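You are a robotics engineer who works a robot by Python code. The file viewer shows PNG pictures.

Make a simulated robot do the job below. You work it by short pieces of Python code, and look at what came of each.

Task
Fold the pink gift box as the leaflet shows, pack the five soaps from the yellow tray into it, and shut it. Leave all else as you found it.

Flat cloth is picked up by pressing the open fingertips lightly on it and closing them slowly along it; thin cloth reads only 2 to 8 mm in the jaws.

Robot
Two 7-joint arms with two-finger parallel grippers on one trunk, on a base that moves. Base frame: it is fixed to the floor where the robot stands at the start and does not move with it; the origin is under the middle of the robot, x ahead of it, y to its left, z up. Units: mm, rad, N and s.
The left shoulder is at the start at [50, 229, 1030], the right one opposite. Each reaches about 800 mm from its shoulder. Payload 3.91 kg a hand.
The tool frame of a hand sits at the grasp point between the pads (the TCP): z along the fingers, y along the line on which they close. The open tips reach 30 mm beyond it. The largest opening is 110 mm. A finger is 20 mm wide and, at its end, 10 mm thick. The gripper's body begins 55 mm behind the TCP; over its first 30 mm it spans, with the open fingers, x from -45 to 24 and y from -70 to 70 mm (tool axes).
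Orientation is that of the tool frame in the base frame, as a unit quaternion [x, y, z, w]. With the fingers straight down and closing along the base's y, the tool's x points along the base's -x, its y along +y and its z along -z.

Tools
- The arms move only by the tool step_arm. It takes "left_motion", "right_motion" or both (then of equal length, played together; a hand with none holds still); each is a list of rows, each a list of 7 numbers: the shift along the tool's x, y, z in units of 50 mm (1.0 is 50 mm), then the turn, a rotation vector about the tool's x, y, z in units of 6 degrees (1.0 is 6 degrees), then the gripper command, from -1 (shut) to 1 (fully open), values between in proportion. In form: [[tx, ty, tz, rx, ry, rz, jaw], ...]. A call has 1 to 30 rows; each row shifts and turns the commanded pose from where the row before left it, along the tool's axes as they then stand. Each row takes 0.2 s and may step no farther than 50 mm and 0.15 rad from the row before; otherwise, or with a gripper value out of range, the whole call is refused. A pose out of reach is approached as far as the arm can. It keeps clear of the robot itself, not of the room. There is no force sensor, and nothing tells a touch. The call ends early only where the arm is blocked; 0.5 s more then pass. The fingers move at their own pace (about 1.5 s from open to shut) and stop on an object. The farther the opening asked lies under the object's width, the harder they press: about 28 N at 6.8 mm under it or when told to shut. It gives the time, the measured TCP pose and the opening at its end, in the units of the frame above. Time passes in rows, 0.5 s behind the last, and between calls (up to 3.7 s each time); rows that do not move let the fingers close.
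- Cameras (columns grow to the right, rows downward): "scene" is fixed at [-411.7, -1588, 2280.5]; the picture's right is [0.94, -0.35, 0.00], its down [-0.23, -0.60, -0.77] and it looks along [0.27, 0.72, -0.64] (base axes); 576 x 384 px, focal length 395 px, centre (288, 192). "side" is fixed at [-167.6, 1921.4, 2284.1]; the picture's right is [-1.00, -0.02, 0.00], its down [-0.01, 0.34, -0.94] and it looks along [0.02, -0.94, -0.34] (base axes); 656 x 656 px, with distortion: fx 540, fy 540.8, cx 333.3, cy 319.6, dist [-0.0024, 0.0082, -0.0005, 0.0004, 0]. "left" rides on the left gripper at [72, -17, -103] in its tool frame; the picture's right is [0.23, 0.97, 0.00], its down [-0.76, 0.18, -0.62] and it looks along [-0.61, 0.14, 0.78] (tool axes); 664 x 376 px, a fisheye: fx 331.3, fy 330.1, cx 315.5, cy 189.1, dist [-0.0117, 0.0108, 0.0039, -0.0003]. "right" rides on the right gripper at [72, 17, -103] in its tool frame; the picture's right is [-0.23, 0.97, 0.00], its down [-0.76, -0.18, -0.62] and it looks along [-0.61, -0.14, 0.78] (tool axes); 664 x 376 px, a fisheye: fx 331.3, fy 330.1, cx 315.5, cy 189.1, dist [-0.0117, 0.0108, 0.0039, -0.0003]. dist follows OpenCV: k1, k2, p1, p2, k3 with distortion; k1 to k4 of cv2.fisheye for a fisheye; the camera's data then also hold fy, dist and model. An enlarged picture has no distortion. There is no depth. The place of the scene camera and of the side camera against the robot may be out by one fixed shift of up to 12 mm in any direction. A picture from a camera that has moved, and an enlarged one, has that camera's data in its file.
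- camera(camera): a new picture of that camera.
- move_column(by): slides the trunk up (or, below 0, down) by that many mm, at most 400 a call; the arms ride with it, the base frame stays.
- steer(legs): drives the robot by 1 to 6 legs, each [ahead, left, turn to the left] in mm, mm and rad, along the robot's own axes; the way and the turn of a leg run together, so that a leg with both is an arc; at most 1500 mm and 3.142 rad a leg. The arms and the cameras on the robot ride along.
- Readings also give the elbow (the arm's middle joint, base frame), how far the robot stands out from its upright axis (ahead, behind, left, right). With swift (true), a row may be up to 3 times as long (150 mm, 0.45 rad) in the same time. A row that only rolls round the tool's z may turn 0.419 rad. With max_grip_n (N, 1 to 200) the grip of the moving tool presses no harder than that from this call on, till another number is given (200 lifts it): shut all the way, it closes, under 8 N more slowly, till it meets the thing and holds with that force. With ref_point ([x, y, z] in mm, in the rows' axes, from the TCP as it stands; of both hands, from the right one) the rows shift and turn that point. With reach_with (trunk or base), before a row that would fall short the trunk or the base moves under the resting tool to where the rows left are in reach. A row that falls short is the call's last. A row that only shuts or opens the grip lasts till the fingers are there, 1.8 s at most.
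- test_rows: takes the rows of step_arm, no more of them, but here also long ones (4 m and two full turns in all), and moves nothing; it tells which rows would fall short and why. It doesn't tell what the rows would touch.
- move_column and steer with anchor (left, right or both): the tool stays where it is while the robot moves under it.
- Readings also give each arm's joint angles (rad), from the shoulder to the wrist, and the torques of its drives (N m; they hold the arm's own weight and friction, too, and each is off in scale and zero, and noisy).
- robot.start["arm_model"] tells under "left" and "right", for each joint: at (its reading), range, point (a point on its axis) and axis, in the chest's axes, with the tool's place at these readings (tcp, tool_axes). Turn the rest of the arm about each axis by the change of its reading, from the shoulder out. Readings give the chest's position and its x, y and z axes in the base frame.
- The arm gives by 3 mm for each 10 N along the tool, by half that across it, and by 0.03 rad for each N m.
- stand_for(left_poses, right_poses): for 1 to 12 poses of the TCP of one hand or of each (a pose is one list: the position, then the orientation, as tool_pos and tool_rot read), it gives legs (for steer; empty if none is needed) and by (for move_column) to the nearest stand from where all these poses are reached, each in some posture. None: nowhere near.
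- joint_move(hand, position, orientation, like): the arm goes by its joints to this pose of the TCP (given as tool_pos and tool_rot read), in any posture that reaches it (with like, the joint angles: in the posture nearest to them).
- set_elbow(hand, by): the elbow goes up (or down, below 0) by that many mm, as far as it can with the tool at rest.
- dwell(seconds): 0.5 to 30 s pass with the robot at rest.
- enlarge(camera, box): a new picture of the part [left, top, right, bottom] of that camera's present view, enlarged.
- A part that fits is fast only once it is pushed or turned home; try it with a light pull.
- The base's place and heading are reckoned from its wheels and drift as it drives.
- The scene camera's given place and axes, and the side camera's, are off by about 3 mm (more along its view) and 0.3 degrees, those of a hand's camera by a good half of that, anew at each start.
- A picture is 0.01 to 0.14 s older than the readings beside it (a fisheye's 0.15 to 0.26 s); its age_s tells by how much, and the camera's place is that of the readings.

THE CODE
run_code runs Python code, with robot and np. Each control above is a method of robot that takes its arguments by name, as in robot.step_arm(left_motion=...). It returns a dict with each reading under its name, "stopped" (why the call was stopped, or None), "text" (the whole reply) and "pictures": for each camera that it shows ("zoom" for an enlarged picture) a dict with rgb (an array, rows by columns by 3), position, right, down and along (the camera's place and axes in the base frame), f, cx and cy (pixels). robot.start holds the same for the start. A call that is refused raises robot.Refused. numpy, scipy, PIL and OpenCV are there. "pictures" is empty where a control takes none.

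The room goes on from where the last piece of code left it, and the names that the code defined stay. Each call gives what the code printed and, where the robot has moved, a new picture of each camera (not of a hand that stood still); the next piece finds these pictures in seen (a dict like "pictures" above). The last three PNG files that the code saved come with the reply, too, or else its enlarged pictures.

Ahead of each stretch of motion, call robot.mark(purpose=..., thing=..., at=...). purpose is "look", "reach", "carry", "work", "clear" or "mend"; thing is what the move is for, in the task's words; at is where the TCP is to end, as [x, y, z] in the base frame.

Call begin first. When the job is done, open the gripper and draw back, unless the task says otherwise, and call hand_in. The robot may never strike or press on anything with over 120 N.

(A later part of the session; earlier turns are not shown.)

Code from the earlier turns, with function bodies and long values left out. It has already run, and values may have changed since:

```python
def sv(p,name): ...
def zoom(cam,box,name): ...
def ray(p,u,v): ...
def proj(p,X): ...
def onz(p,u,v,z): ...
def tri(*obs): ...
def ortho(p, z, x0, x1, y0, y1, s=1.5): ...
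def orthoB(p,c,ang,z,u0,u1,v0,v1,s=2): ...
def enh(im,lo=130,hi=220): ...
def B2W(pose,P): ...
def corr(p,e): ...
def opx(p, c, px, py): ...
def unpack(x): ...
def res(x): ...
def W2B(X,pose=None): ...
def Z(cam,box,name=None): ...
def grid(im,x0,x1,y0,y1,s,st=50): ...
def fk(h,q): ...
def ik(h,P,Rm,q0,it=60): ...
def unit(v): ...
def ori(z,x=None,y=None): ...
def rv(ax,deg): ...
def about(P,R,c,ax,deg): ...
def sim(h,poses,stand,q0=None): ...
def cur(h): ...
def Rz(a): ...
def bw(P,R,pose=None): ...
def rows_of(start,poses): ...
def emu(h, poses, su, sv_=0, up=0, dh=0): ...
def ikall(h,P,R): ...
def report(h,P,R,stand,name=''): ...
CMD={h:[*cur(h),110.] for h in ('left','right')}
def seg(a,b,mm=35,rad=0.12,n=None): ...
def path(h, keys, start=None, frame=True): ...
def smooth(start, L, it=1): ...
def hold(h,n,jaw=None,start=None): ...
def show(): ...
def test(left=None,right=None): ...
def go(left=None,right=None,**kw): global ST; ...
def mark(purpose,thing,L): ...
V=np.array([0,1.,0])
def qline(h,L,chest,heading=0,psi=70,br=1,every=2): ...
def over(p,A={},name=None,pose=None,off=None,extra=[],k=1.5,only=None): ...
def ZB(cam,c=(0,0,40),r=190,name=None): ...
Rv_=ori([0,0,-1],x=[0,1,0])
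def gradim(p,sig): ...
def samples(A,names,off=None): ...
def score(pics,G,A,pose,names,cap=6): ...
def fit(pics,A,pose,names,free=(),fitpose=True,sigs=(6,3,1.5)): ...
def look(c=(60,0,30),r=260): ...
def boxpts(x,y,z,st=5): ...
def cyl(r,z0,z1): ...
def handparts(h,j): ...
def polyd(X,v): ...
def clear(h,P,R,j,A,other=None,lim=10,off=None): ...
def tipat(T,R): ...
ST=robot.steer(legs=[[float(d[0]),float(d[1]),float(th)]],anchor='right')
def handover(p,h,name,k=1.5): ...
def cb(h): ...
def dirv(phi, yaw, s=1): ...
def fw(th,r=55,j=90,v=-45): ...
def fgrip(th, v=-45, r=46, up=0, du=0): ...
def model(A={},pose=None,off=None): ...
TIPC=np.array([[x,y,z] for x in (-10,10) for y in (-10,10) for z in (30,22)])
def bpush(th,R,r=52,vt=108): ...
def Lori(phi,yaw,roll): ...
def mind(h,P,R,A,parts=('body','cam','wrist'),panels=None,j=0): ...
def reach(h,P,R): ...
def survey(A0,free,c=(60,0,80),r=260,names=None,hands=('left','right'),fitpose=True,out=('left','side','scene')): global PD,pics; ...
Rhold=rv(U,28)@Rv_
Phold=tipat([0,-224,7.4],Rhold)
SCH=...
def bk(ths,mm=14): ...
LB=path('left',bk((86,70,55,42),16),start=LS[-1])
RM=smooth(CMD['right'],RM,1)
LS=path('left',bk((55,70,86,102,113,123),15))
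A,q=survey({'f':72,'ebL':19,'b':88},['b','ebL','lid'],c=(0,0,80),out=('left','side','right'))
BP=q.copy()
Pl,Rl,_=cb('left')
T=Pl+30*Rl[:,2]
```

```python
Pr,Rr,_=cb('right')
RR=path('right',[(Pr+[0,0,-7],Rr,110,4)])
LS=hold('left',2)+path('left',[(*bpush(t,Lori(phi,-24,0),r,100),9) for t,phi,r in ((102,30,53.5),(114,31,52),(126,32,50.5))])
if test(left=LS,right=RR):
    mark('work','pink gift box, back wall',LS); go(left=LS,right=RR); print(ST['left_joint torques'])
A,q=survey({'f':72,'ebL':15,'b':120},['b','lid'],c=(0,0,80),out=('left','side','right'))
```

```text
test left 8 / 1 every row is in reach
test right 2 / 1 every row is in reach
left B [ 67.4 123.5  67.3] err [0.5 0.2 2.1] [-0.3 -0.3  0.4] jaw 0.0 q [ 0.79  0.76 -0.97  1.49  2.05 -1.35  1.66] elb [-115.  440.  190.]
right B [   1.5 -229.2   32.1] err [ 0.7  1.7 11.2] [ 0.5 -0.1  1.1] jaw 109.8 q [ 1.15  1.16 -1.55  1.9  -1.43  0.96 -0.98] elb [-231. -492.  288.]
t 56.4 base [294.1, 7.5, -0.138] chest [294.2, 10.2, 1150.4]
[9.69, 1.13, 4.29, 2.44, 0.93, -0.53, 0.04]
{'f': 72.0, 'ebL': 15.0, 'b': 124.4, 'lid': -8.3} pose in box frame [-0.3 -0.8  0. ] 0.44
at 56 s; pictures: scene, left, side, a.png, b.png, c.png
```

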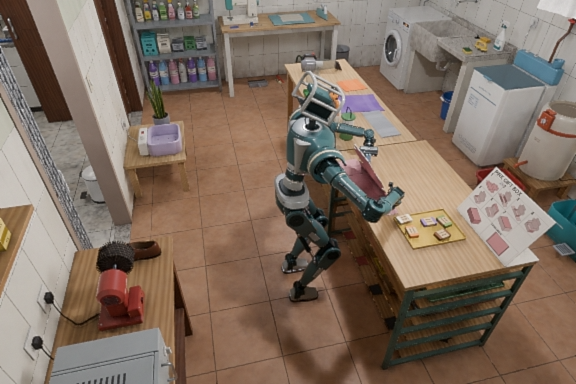

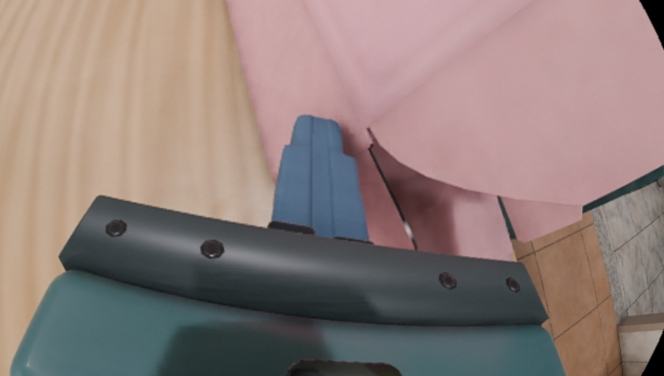

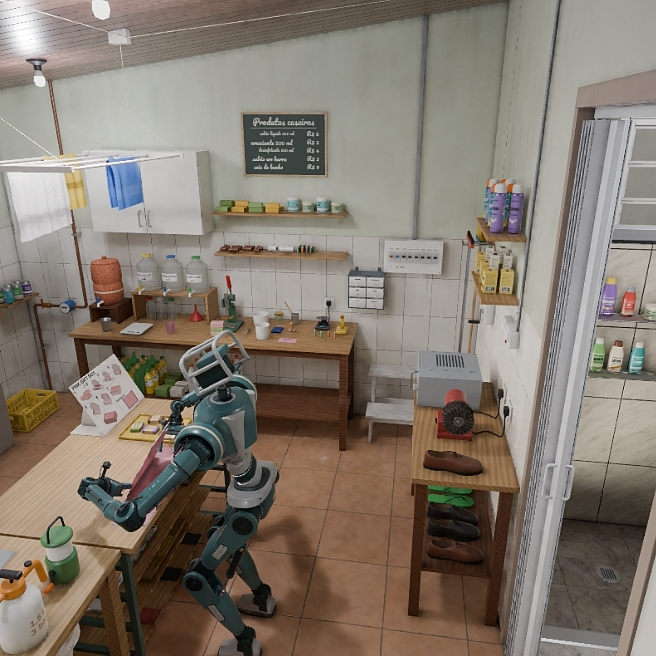

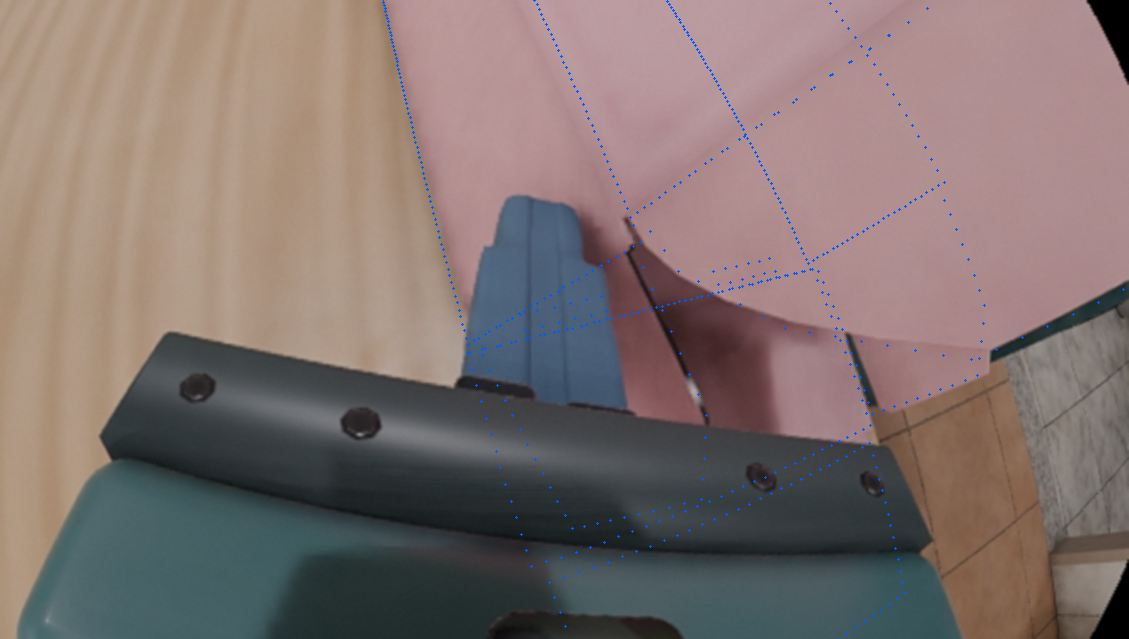

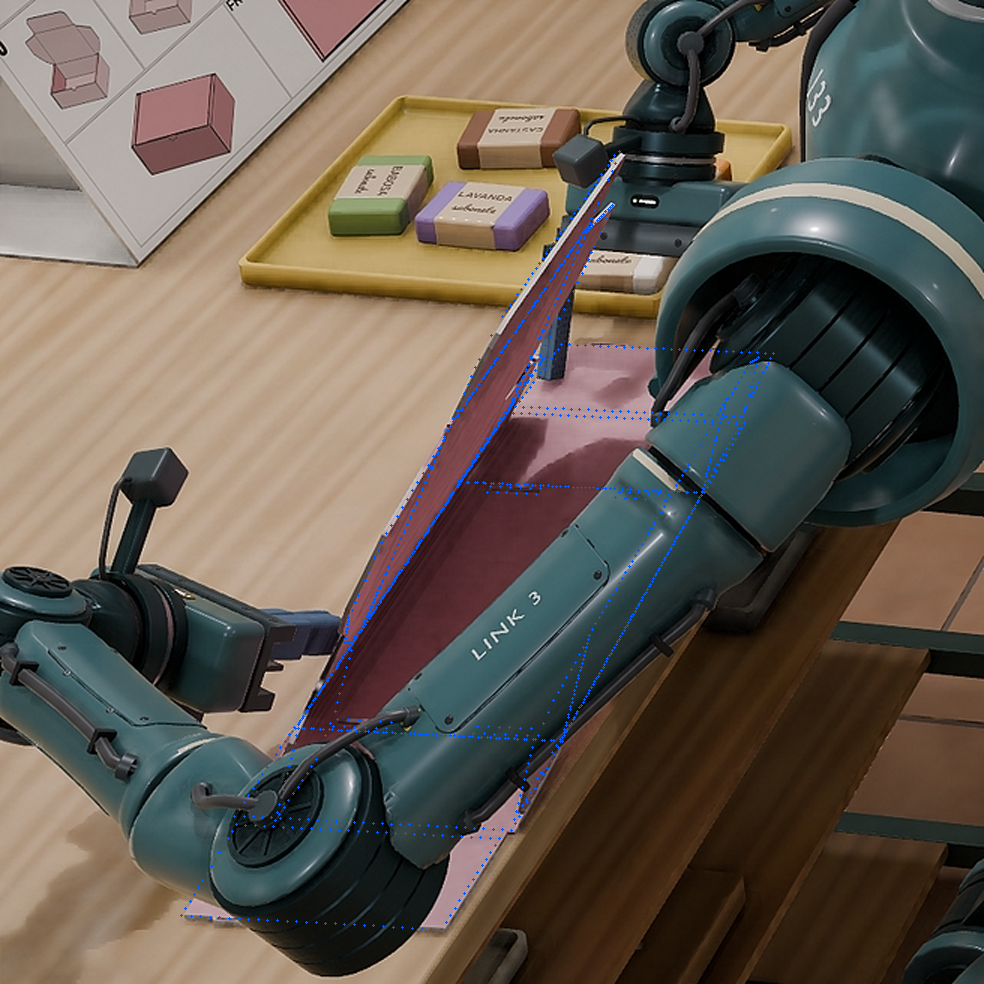

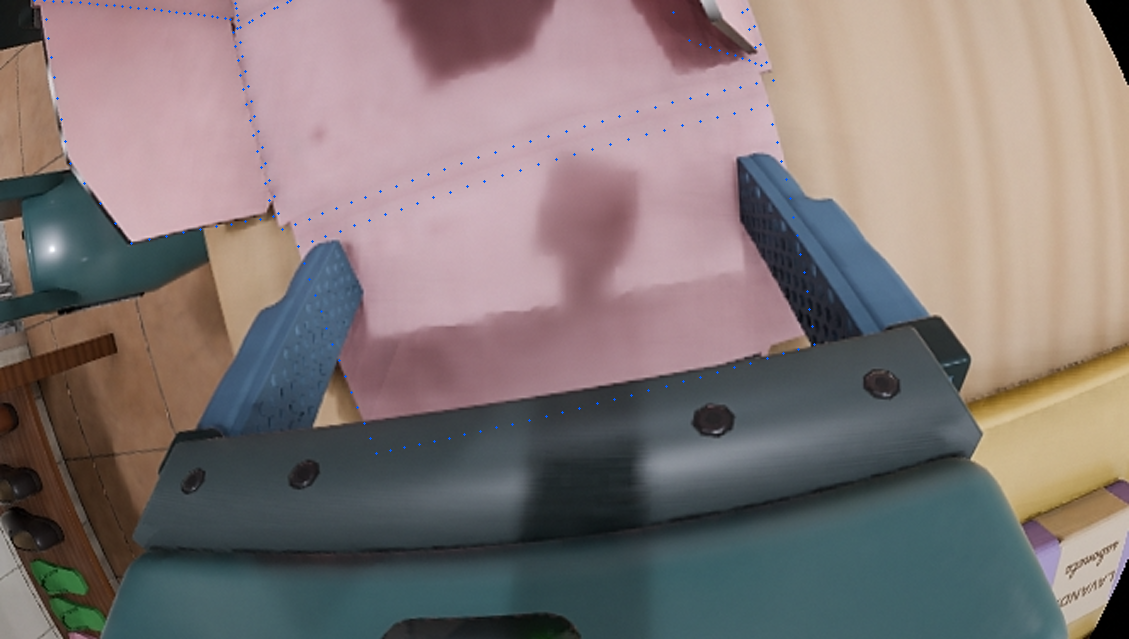

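```python
for t,phi,r in ((134,33,50),(141,34,49.5),(148,35,49),(155,36,49)):
    LS=path('left',[(*bpush(t,Lori(phi,-24,0),r,100),9)])
    go(left=LS); e=cur('left')[0]-CMD['left'][0]; print(t,ST['left_joint torques'])
    if e[2]>4.2: break
A,q=survey({'f':72,'ebL':15,'b':t-6},['b'],c=(0,0,80),out=('left','side','right'))
```

```text
left B [ 60.7 123.7  64.9] err [-0.   0.7  2.7] [-0.2 -0.3 -0.1] jaw 0.0 q [ 0.78  0.77 -0.98  1.52  2.03 -1.34  1.67] elb [-119.  444.  190.]
right B [   1.5 -229.1   32.1] err [ 0.7  1.8 11.2] [ 0.5 -0.1  1.1] jaw 109.8 q [ 1.15  1.16 -1.55  1.9  -1.43  0.96 -0.98] elb [-233. -493.  288.]
t 57.0 base [294.1, 7.5, -0.138] chest [294.1, 10.1, 1150.5]
134 [10.07, 1.61, 5.06, 2.01, 0.89, -0.44, 0.06]
left B [ 55.7 122.9  61. ] err [-0.1  0.2  2.2] [-0.1 -0.7  0.1] jaw 0.0 q [ 0.77  0.78 -0.99  1.55  2.01 -1.32  1.68] elb [-121.  443.  191.]
right B [   1.5 -229.1   32.1] err [ 0.7  1.8 11.2] [0.5 0.  1.2] jaw 109.8 q [ 1.15  1.16 -1.55  1.9  -1.43  0.96 -0.98] elb [-233. -493.  288.]
t 57.6 base [294.1, 7.5, -0.138] chest [294.2, 10.1, 1150.5]
141 [9.11, 1.74, 4.89, 2.64, 1.11, -0.72, 0.06]
left B [ 52.1 122.3  58.2] err [ 0.8 -0.2  3.5] [-0.1 -0.4  0.2] jaw 0.0 q [ 0.77  0.79 -0.99  1.57  1.99 -1.3   1.7 ] elb [-122.  444.  192.]
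right B [   1.5 -228.8   32.1] err [ 0.7  2.1 11.2] [0.5 0.1 1.6] jaw 109.8 q [ 1.15  1.16 -1.55  1.9  -1.43  0.96 -0.98] elb [-233. -493.  288.]
t 58.2 base [294.1, 7.5, -0.138] chest [294.1, 10.1, 1150.6]
148 [7.32, 1.14, 3.95, 2.36, 0.72, -0.91, 0.03]
left B [ 49.2 122.9  57.2] err [2.3 0.7 7. ] [-0.5 -0.6  0.2] jaw 0.0 q [ 0.76  0.8  -1.    1.59  1.98 -1.29  1.7 ] elb [-127.  447.  191.]
right B [   1.5 -228.8   32.1] err [ 0.7  2.1 11.2] [ 0.5 -0.1  1.5] jaw 109.8 q [ 1.15  1.16 -1.55  1.9  -1.43  0.96 -0.99] elb [-233. -493.  288.]
t 58.9 base [294.1, 7.5, -0.138] chest [294.1, 10.1, 1150.6]
155 [4.98, 1.82, 1.78, 2.18, -0.17, -1.57, 0.01]
{'f': 72.0, 'ebL': 15.0, 'b': 152.5} pose in box frame [-3.7  1.1  0. ] 1.2
at 59 s; pictures: scene, left, side, a.png, b.png, c.png
```

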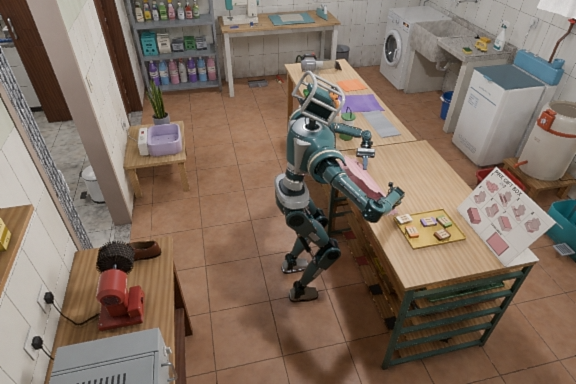

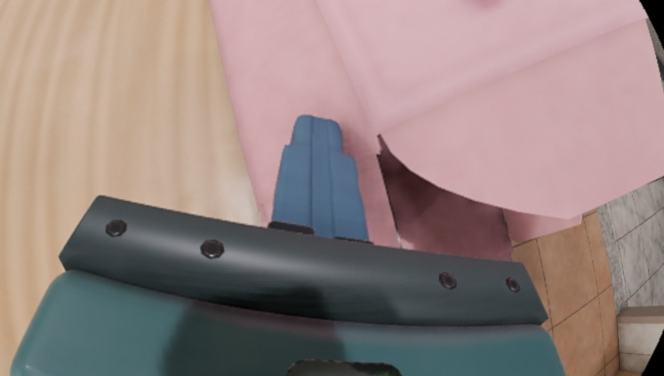

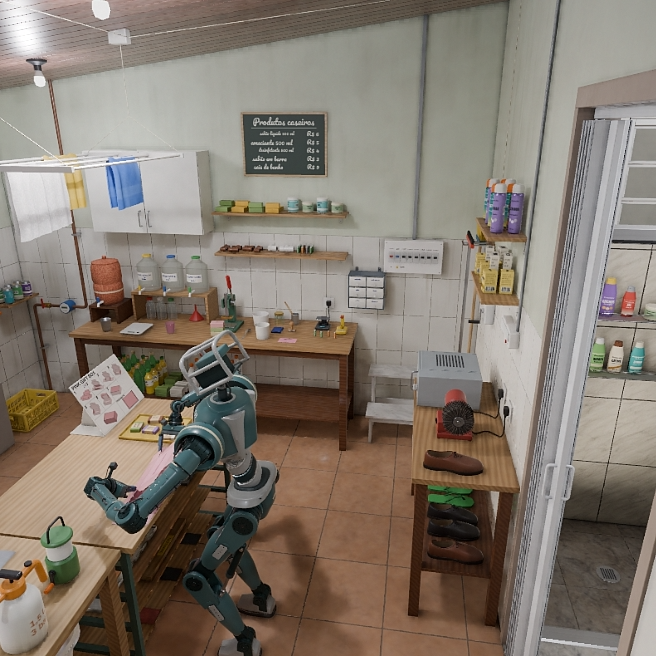

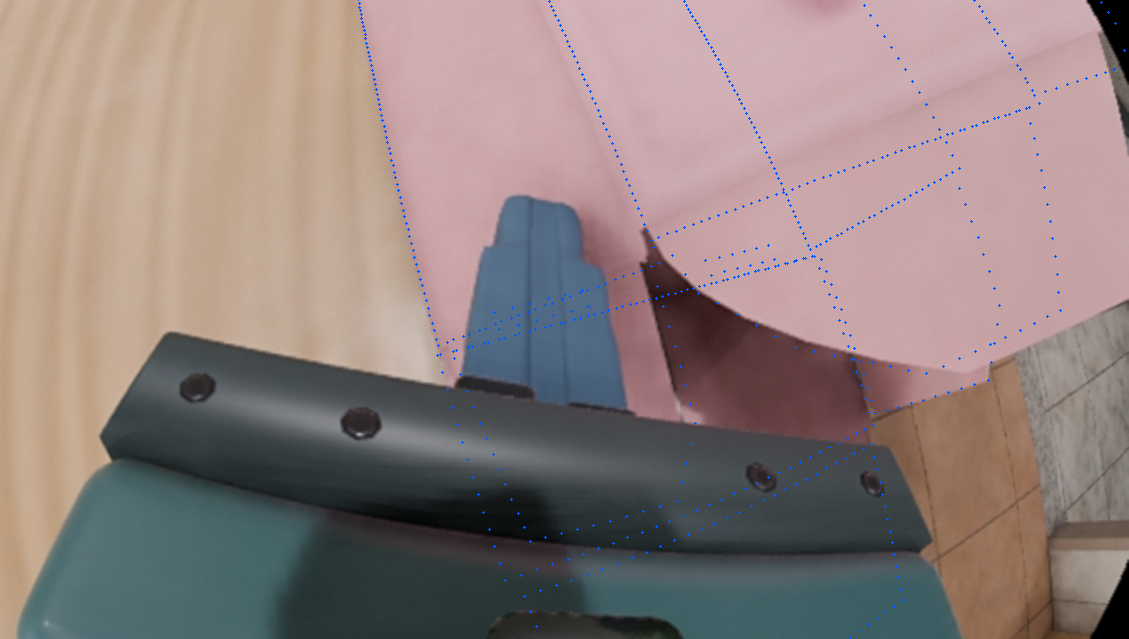

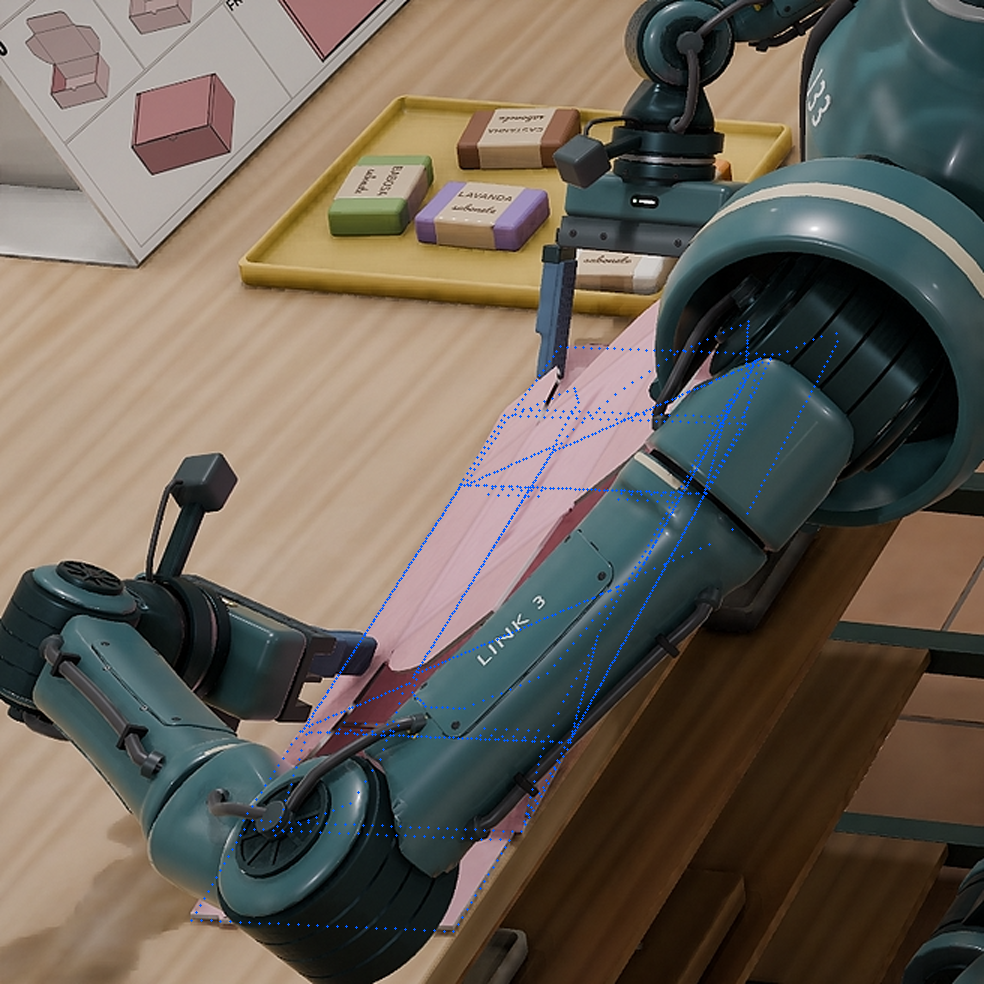

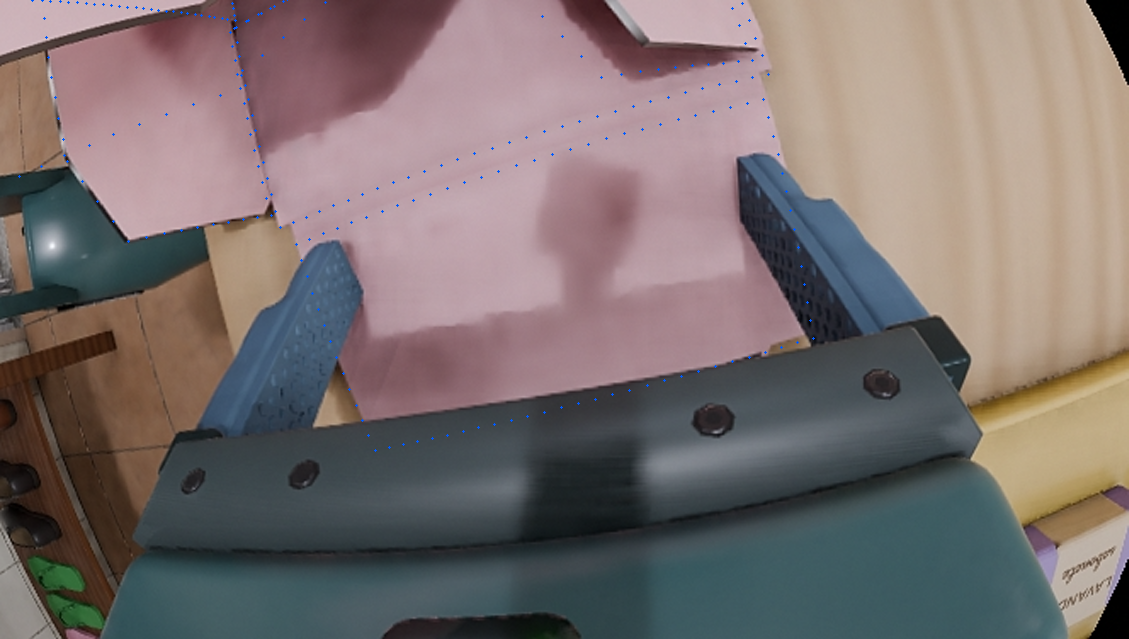

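```python
BP=q.copy()
ST=robot.dwell(seconds=4)
def ear(eps,th,s,fb,R,d=52,h=30):
    # s: side (+1 left), fb: +1 back wall, -1 front wall
    t,e=np.radians(th),np.radians(eps); rh=np.array([fb*np.cos(t),0,np.sin(t)]); m=np.array([-fb*np.sin(t),0,np.cos(t)]); vh=V*s
    ed=vh*np.cos(e)+m*np.sin(e); o=vh*np.sin(e)-m*np.cos(e)
    dd=((TIPC-[0,0,30])@R.T@o).min()
    T=np.array([fb*76.5,114*s,1.4])+rh*h+ed*d+o*(1.4-dd)
    return tipat(T,R),R,0
def side_ori(phi,yaw,s): return ori(dirv(phi,yaw,s),x=[-1,0,0])
Re=side_ori(42,0,1)
kb=[(*bpush(t,Lori(phi,yaw,0),r,vt),16) for t,phi,yaw,r,vt in ((130,33,-24,50,101),(108,30,-24,51,106),(86,28,-20,51,122))]
k0=ear(5,66,1,1,side_ori(38,-8,1),h=32)
LB=path('left',kb+[(tipat([112,160,40],Lori(32,-12,40)),Lori(32,-12,40),0,25,0.14),(*k0,20,0.14)])
ths=[130,115,108,95,86]
for P,R,j in LB: print(W2B(P)[0].round(),clear('left',W2B(P)[0],Rz(-BP[2])@R,0,{'b':72,'ebL':17,'f':72},lim=8) if W2B(P)[0][0]>100 else '')
for e in (17,45,75,105,125,145):
    print(e,clear('left',*ear(e,72,1,1,Re),{'b':72,'f':72,'ebL':min(e,138)},lim=12),'|',clear('left',*ear(e,72,1,-1,Re),{'b':72,'f':72,'ebL':72,'efL':min(e,138)},lim=12))
LE=path('left',[(*ear(e,72,1,1,Re),18) for e in (30,55,80,105,125,145)],start=LB[-1])
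test(left=LB+LE)
```

```text
[ 58. 122.  57.] 
[ 64. 124.  64.] 
[ 73. 127.  66.] 
[ 82. 130.  68.] 
[ 92. 138.  67.] 
[102. 147.  65.] f+/b 4, f+/ebL -1, f-/b 1, f-/ebL -1, cam/dL 8
[105. 154.  64.] f+/ebL -1, f-/ebL 1
[108. 162.  62.] f+/ebL 1, f-/ebL 7
[111. 170.  60.] f+/ebL 7
[114. 177.  58.] 
[117. 185.  56.] 
[115. 186.  54.] 
[112. 187.  52.] 
[110. 188.  50.] 
[107. 189.  49.] 
[105. 190.  47.] 
[102. 191.  45.] 
17 f+/ebL 4, f-/ebL -0 | f+/efL 4, f-/efL -0
45 f+/ebL 6, f-/ebL 0 | f+/efL 6, f-/efL 0
75 f+/ebL 7, f-/ebL 0 | f+/efL 7, f-/efL 0
105 f+/ebL 6, f-/ebL 0 | f+/efL 6, f-/efL 0
125 f+/ebL 4, f-/ebL 0 | f+/efL 4, f-/efL 0
145 f+/ebL -1, f-/ebL -1 | f+/efL -1, f-/efL -1
test left 28 / 1 every row is in reach
at 65 s; pictures: scene, side
```

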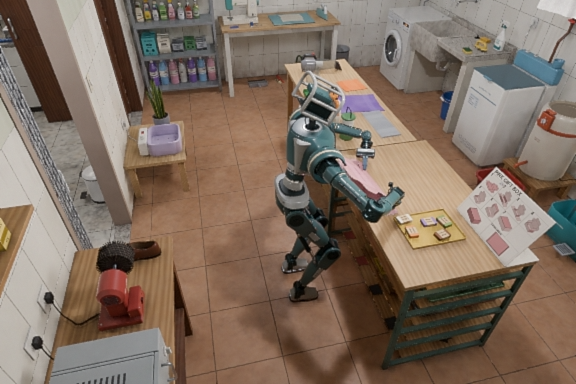

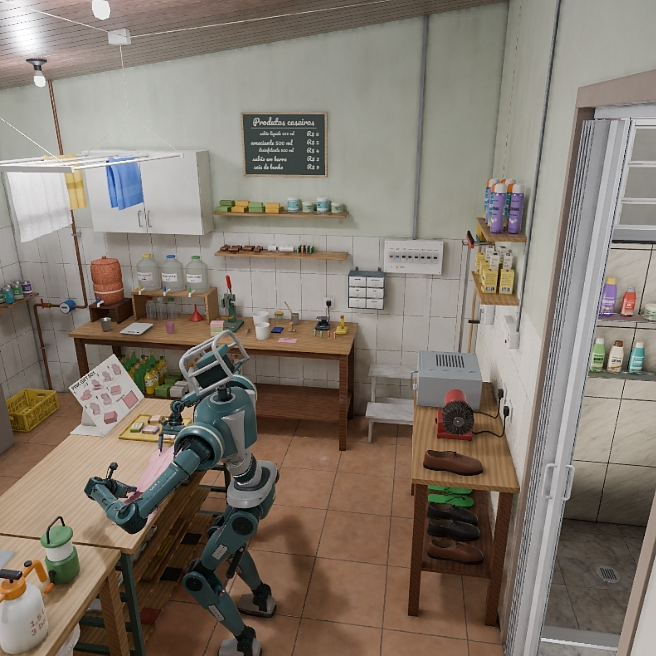

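```python
kb=[(*bpush(t,Lori(phi,yaw,0),r,vt),16) for t,phi,yaw,r,vt in ((130,33,-24,50,101),(108,30,-24,51,104),(84,27,-20,51,112))]
LB=path('left',kb+[(tipat([110,150,40],Lori(32,-12,40)),Lori(32,-12,40),0,25,0.14),(*k0,20,0.14)])
if test(left=LB):
    mark('reach','pink gift box, left back ear',LB); go(left=LB)
A,q=survey({'f':72,'ebL':15,'b':72},['b','ebL','f'],c=(0,0,80),out=('left','side','scene'))
```

```text
test left 17 / 1 every row is in reach
left B [101.1 190.9  46.2] err [-1.2  0.4  1.3] [-0.2 -0.2  0.2] jaw 0.0 q [ 0.61  0.89 -0.78  1.53  1.92 -1.24  0.28] elb [-143.  471.  186.]
right B [   0.4 -230.    32.1] err [ 0.7  2.  11.2] [ 0.5 -0.   1.4] jaw 109.8 q [ 1.15  1.16 -1.55  1.9  -1.43  0.96 -0.98] elb [-239. -489.  288.]
t 69.5 base [294.1, 7.5, -0.138] chest [294.1, 10.1, 1149.9]
{'f': 73.8, 'ebL': -0.2, 'b': 78.9} pose in box frame [-1.4 -0.7  0. ] 0.06
at 70 s; pictures: scene, left, side, a.png, b.png, c.png
```

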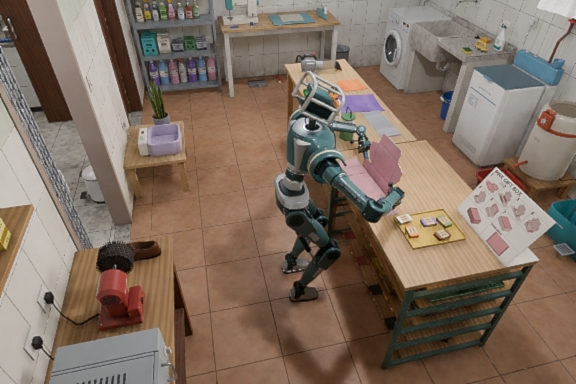

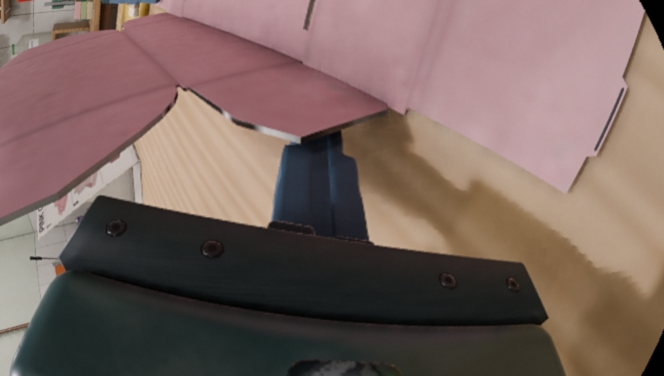

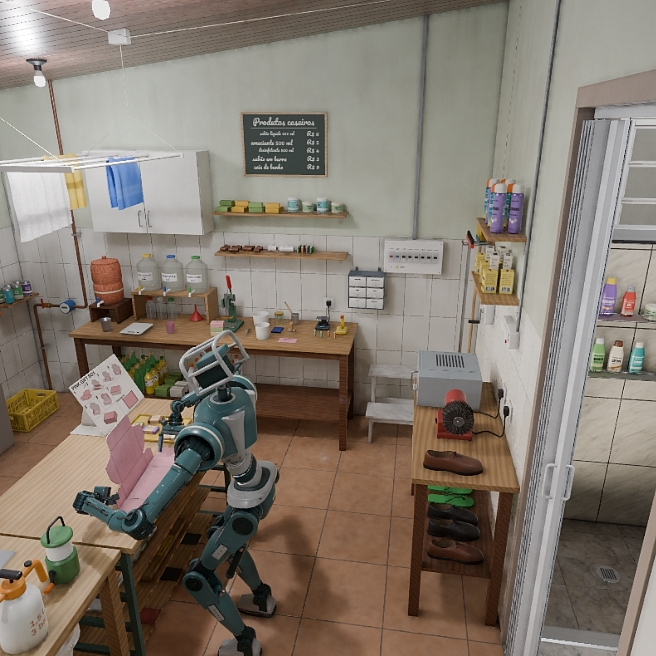

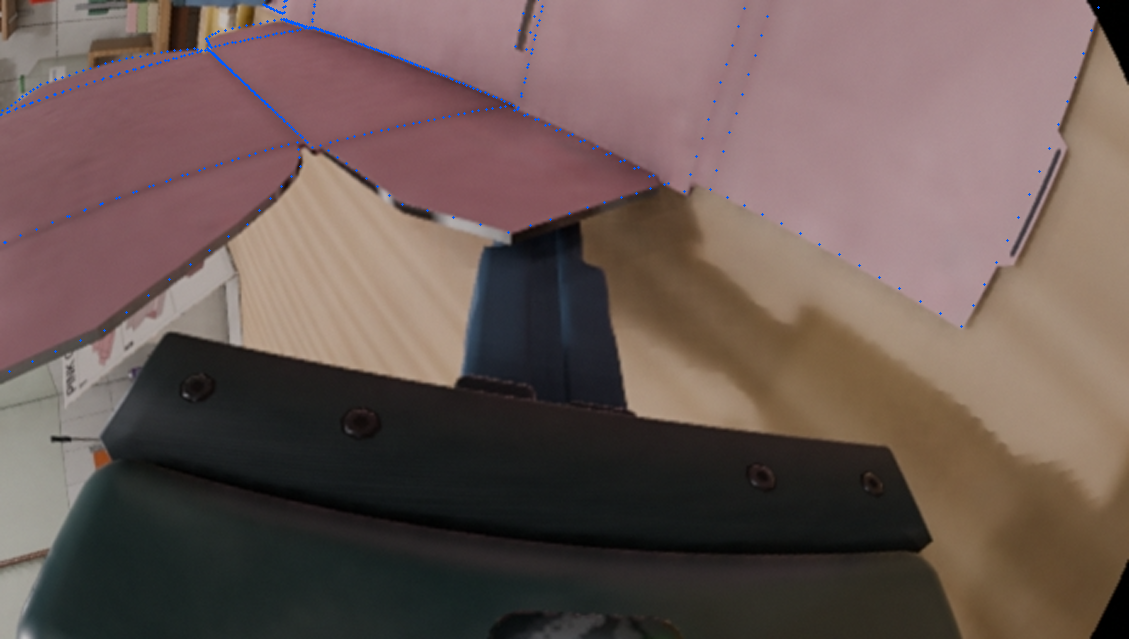

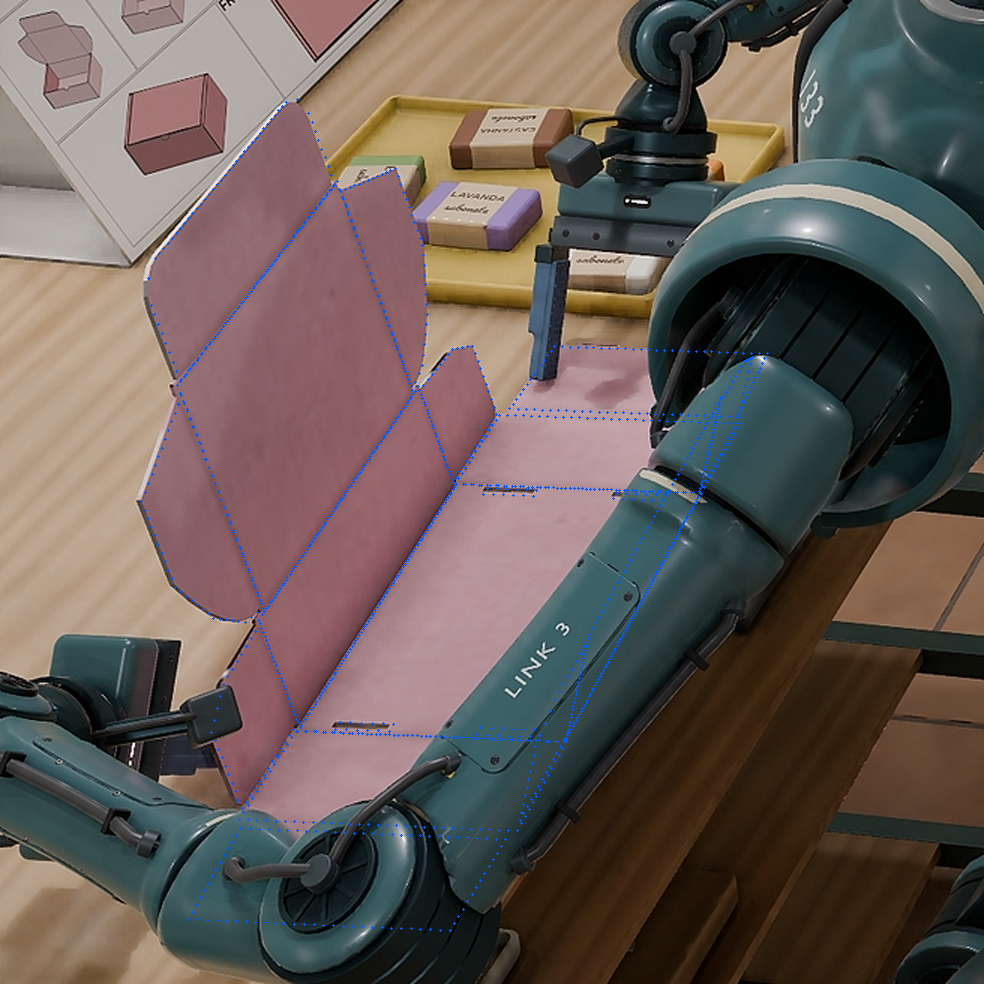

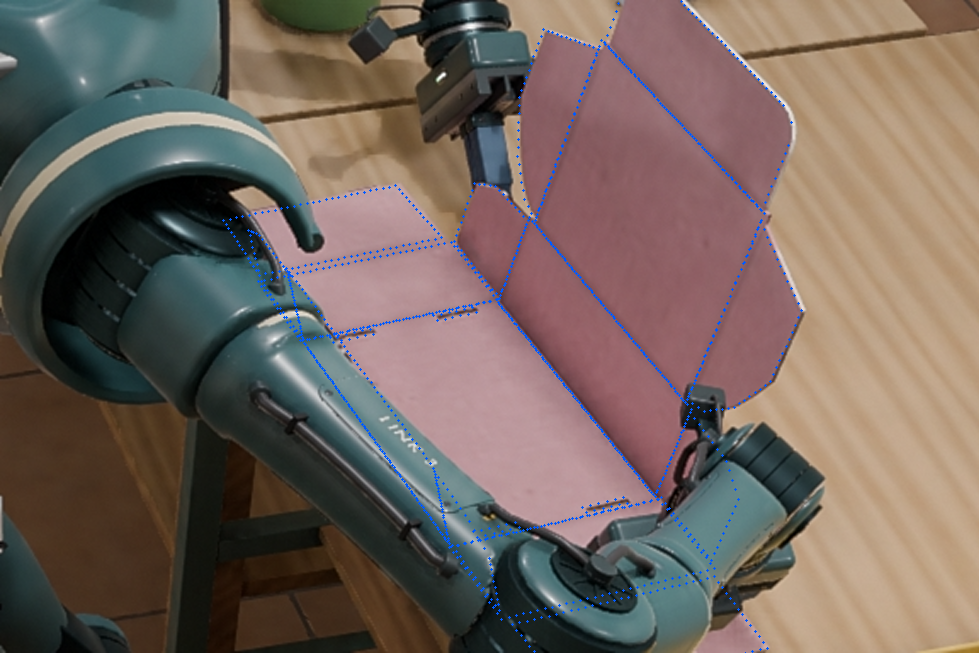

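```python
BP=q.copy(); AN={'f':73.5,'b':79}
LE=path('left',[(*ear(e,th,1,1,Re),18) for e,th in ((20,82),(45,84),(75,82),(100,78),(122,76),(143,74))])
if test(left=LE):
    mark('work','pink gift box, left back ear',LE); go(left=LE)
A,q=survey({**AN,'b':72,'ebL':135},['b','ebL'],c=(0,0,80),out=('left','side','scene'))
```

```text
test left 12 / 1 every row is in reach
left B [ 45.5 100.1  60. ] err [-0.3 -1.6 -1.5] [-0.2 -0.2 -0.1] jaw 0.0 q [ 0.58  0.88 -0.86  1.94  1.56 -0.99  0.76] elb [-149.  470.  176.]
right B [   1.5 -229.3   32.1] err [ 0.7  2.  11.2] [ 0.6 -0.1  1.4] jaw 109.8 q [ 1.15  1.16 -1.55  1.9  -1.43  0.96 -0.98] elb [-239. -488.  288.]
t 72.3 base [294.1, 7.5, -0.138] chest [294.1, 10.2, 1149.9]
{'f': 73.5, 'b': 80.2, 'ebL': 144.5} pose in box frame [1.8 1.5 0. ] -0.18
at 72 s; pictures: scene, left, side, a.png, b.png, c.png
```

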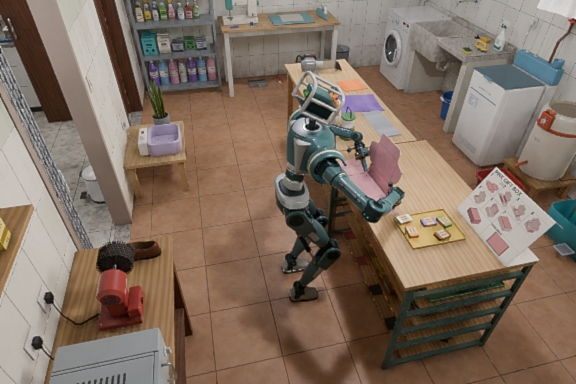

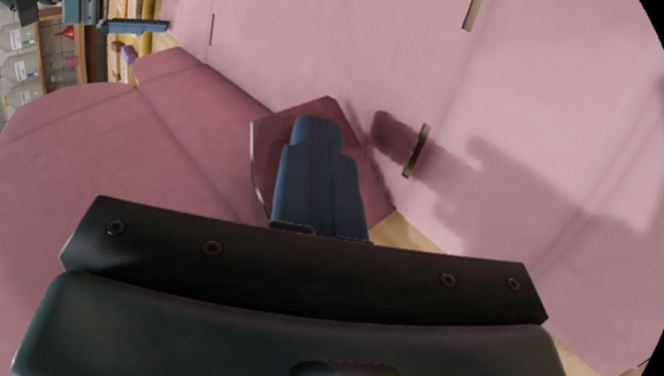

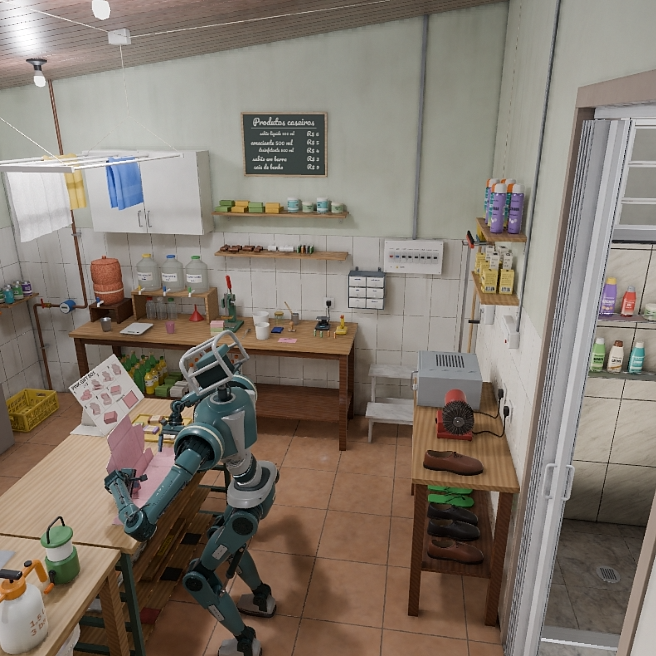

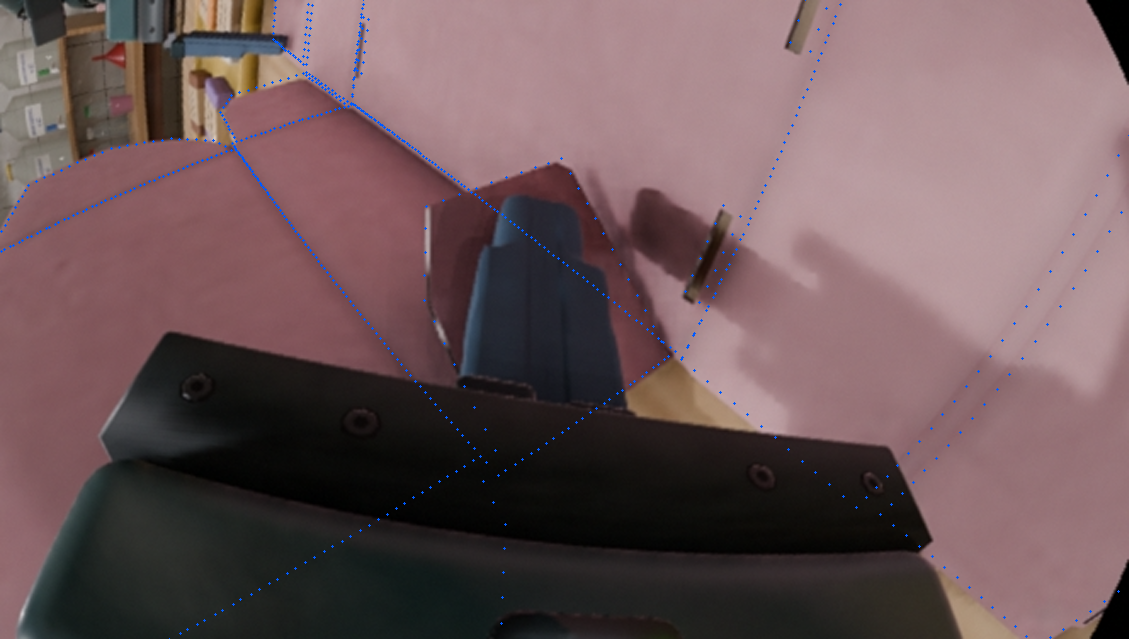

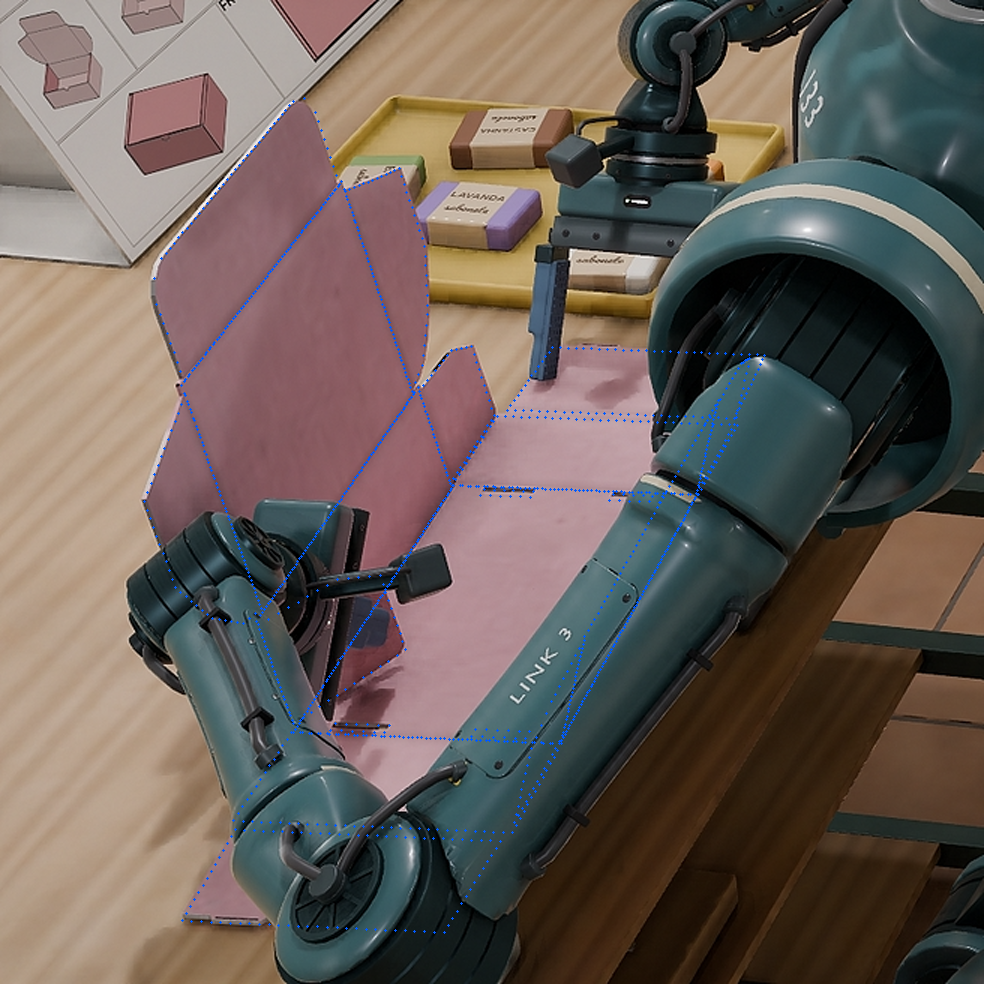

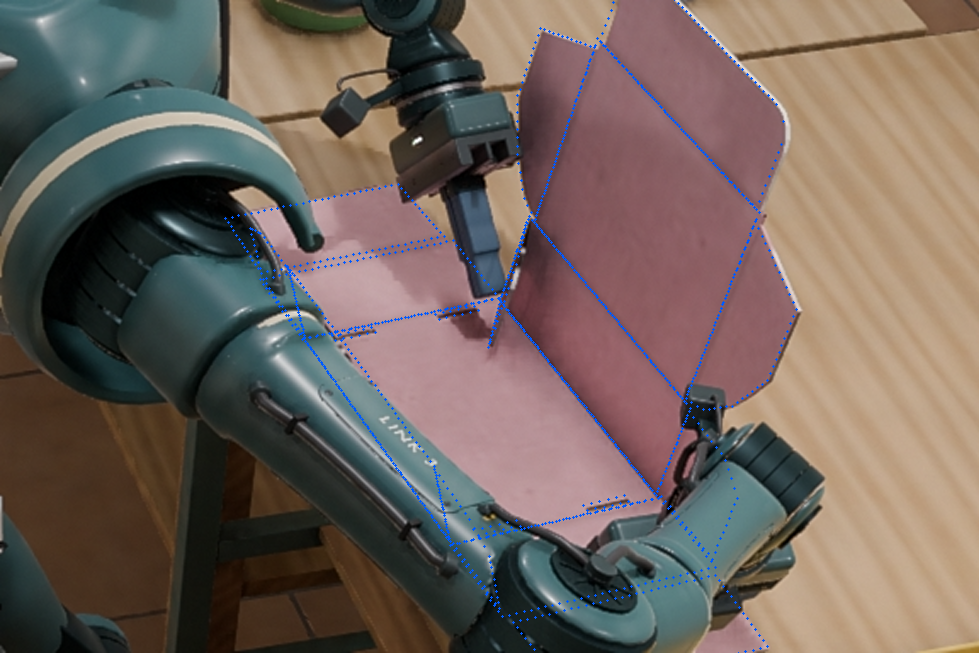

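```python
LE=path('left',[(*ear(156,77,1,1,Re),8)])
print(clear('left',*ear(156,77,1,1,Re),{'b':80,'ebL':150},lim=12))
go(left=LE)
A,q=survey({**AN,'b':76,'ebL':148},['b','ebL'],c=(0,0,80),out=('left','side','scene'))
```

```text
f+/ebL -1, f-/ebL -1, body/dL -1, wrist/dL 10
left B [52.4 93.1 57.2] err [ 0.  -0.3 -0.6] [-0.2 -0.2 -0.1] jaw 0.0 q [ 0.59  0.84 -0.88  1.91  1.54 -1.    0.77] elb [-143.  461.  174.]
right B [   1.6 -229.3   32.1] err [ 0.8  2.  11.2] [ 0.6 -0.1  1.4] jaw 109.8 q [ 1.15  1.16 -1.55  1.9  -1.43  0.96 -0.98] elb [-239. -488.  288.]
t 73.1 base [294.1, 7.5, -0.138] chest [294.1, 10.1, 1149.9]
{'f': 73.5, 'b': 73.8, 'ebL': 150.5} pose in box frame [1.  1.7 0. ] -0.03
at 73 s; pictures: scene, left, side, a.png, b.png, c.png
```

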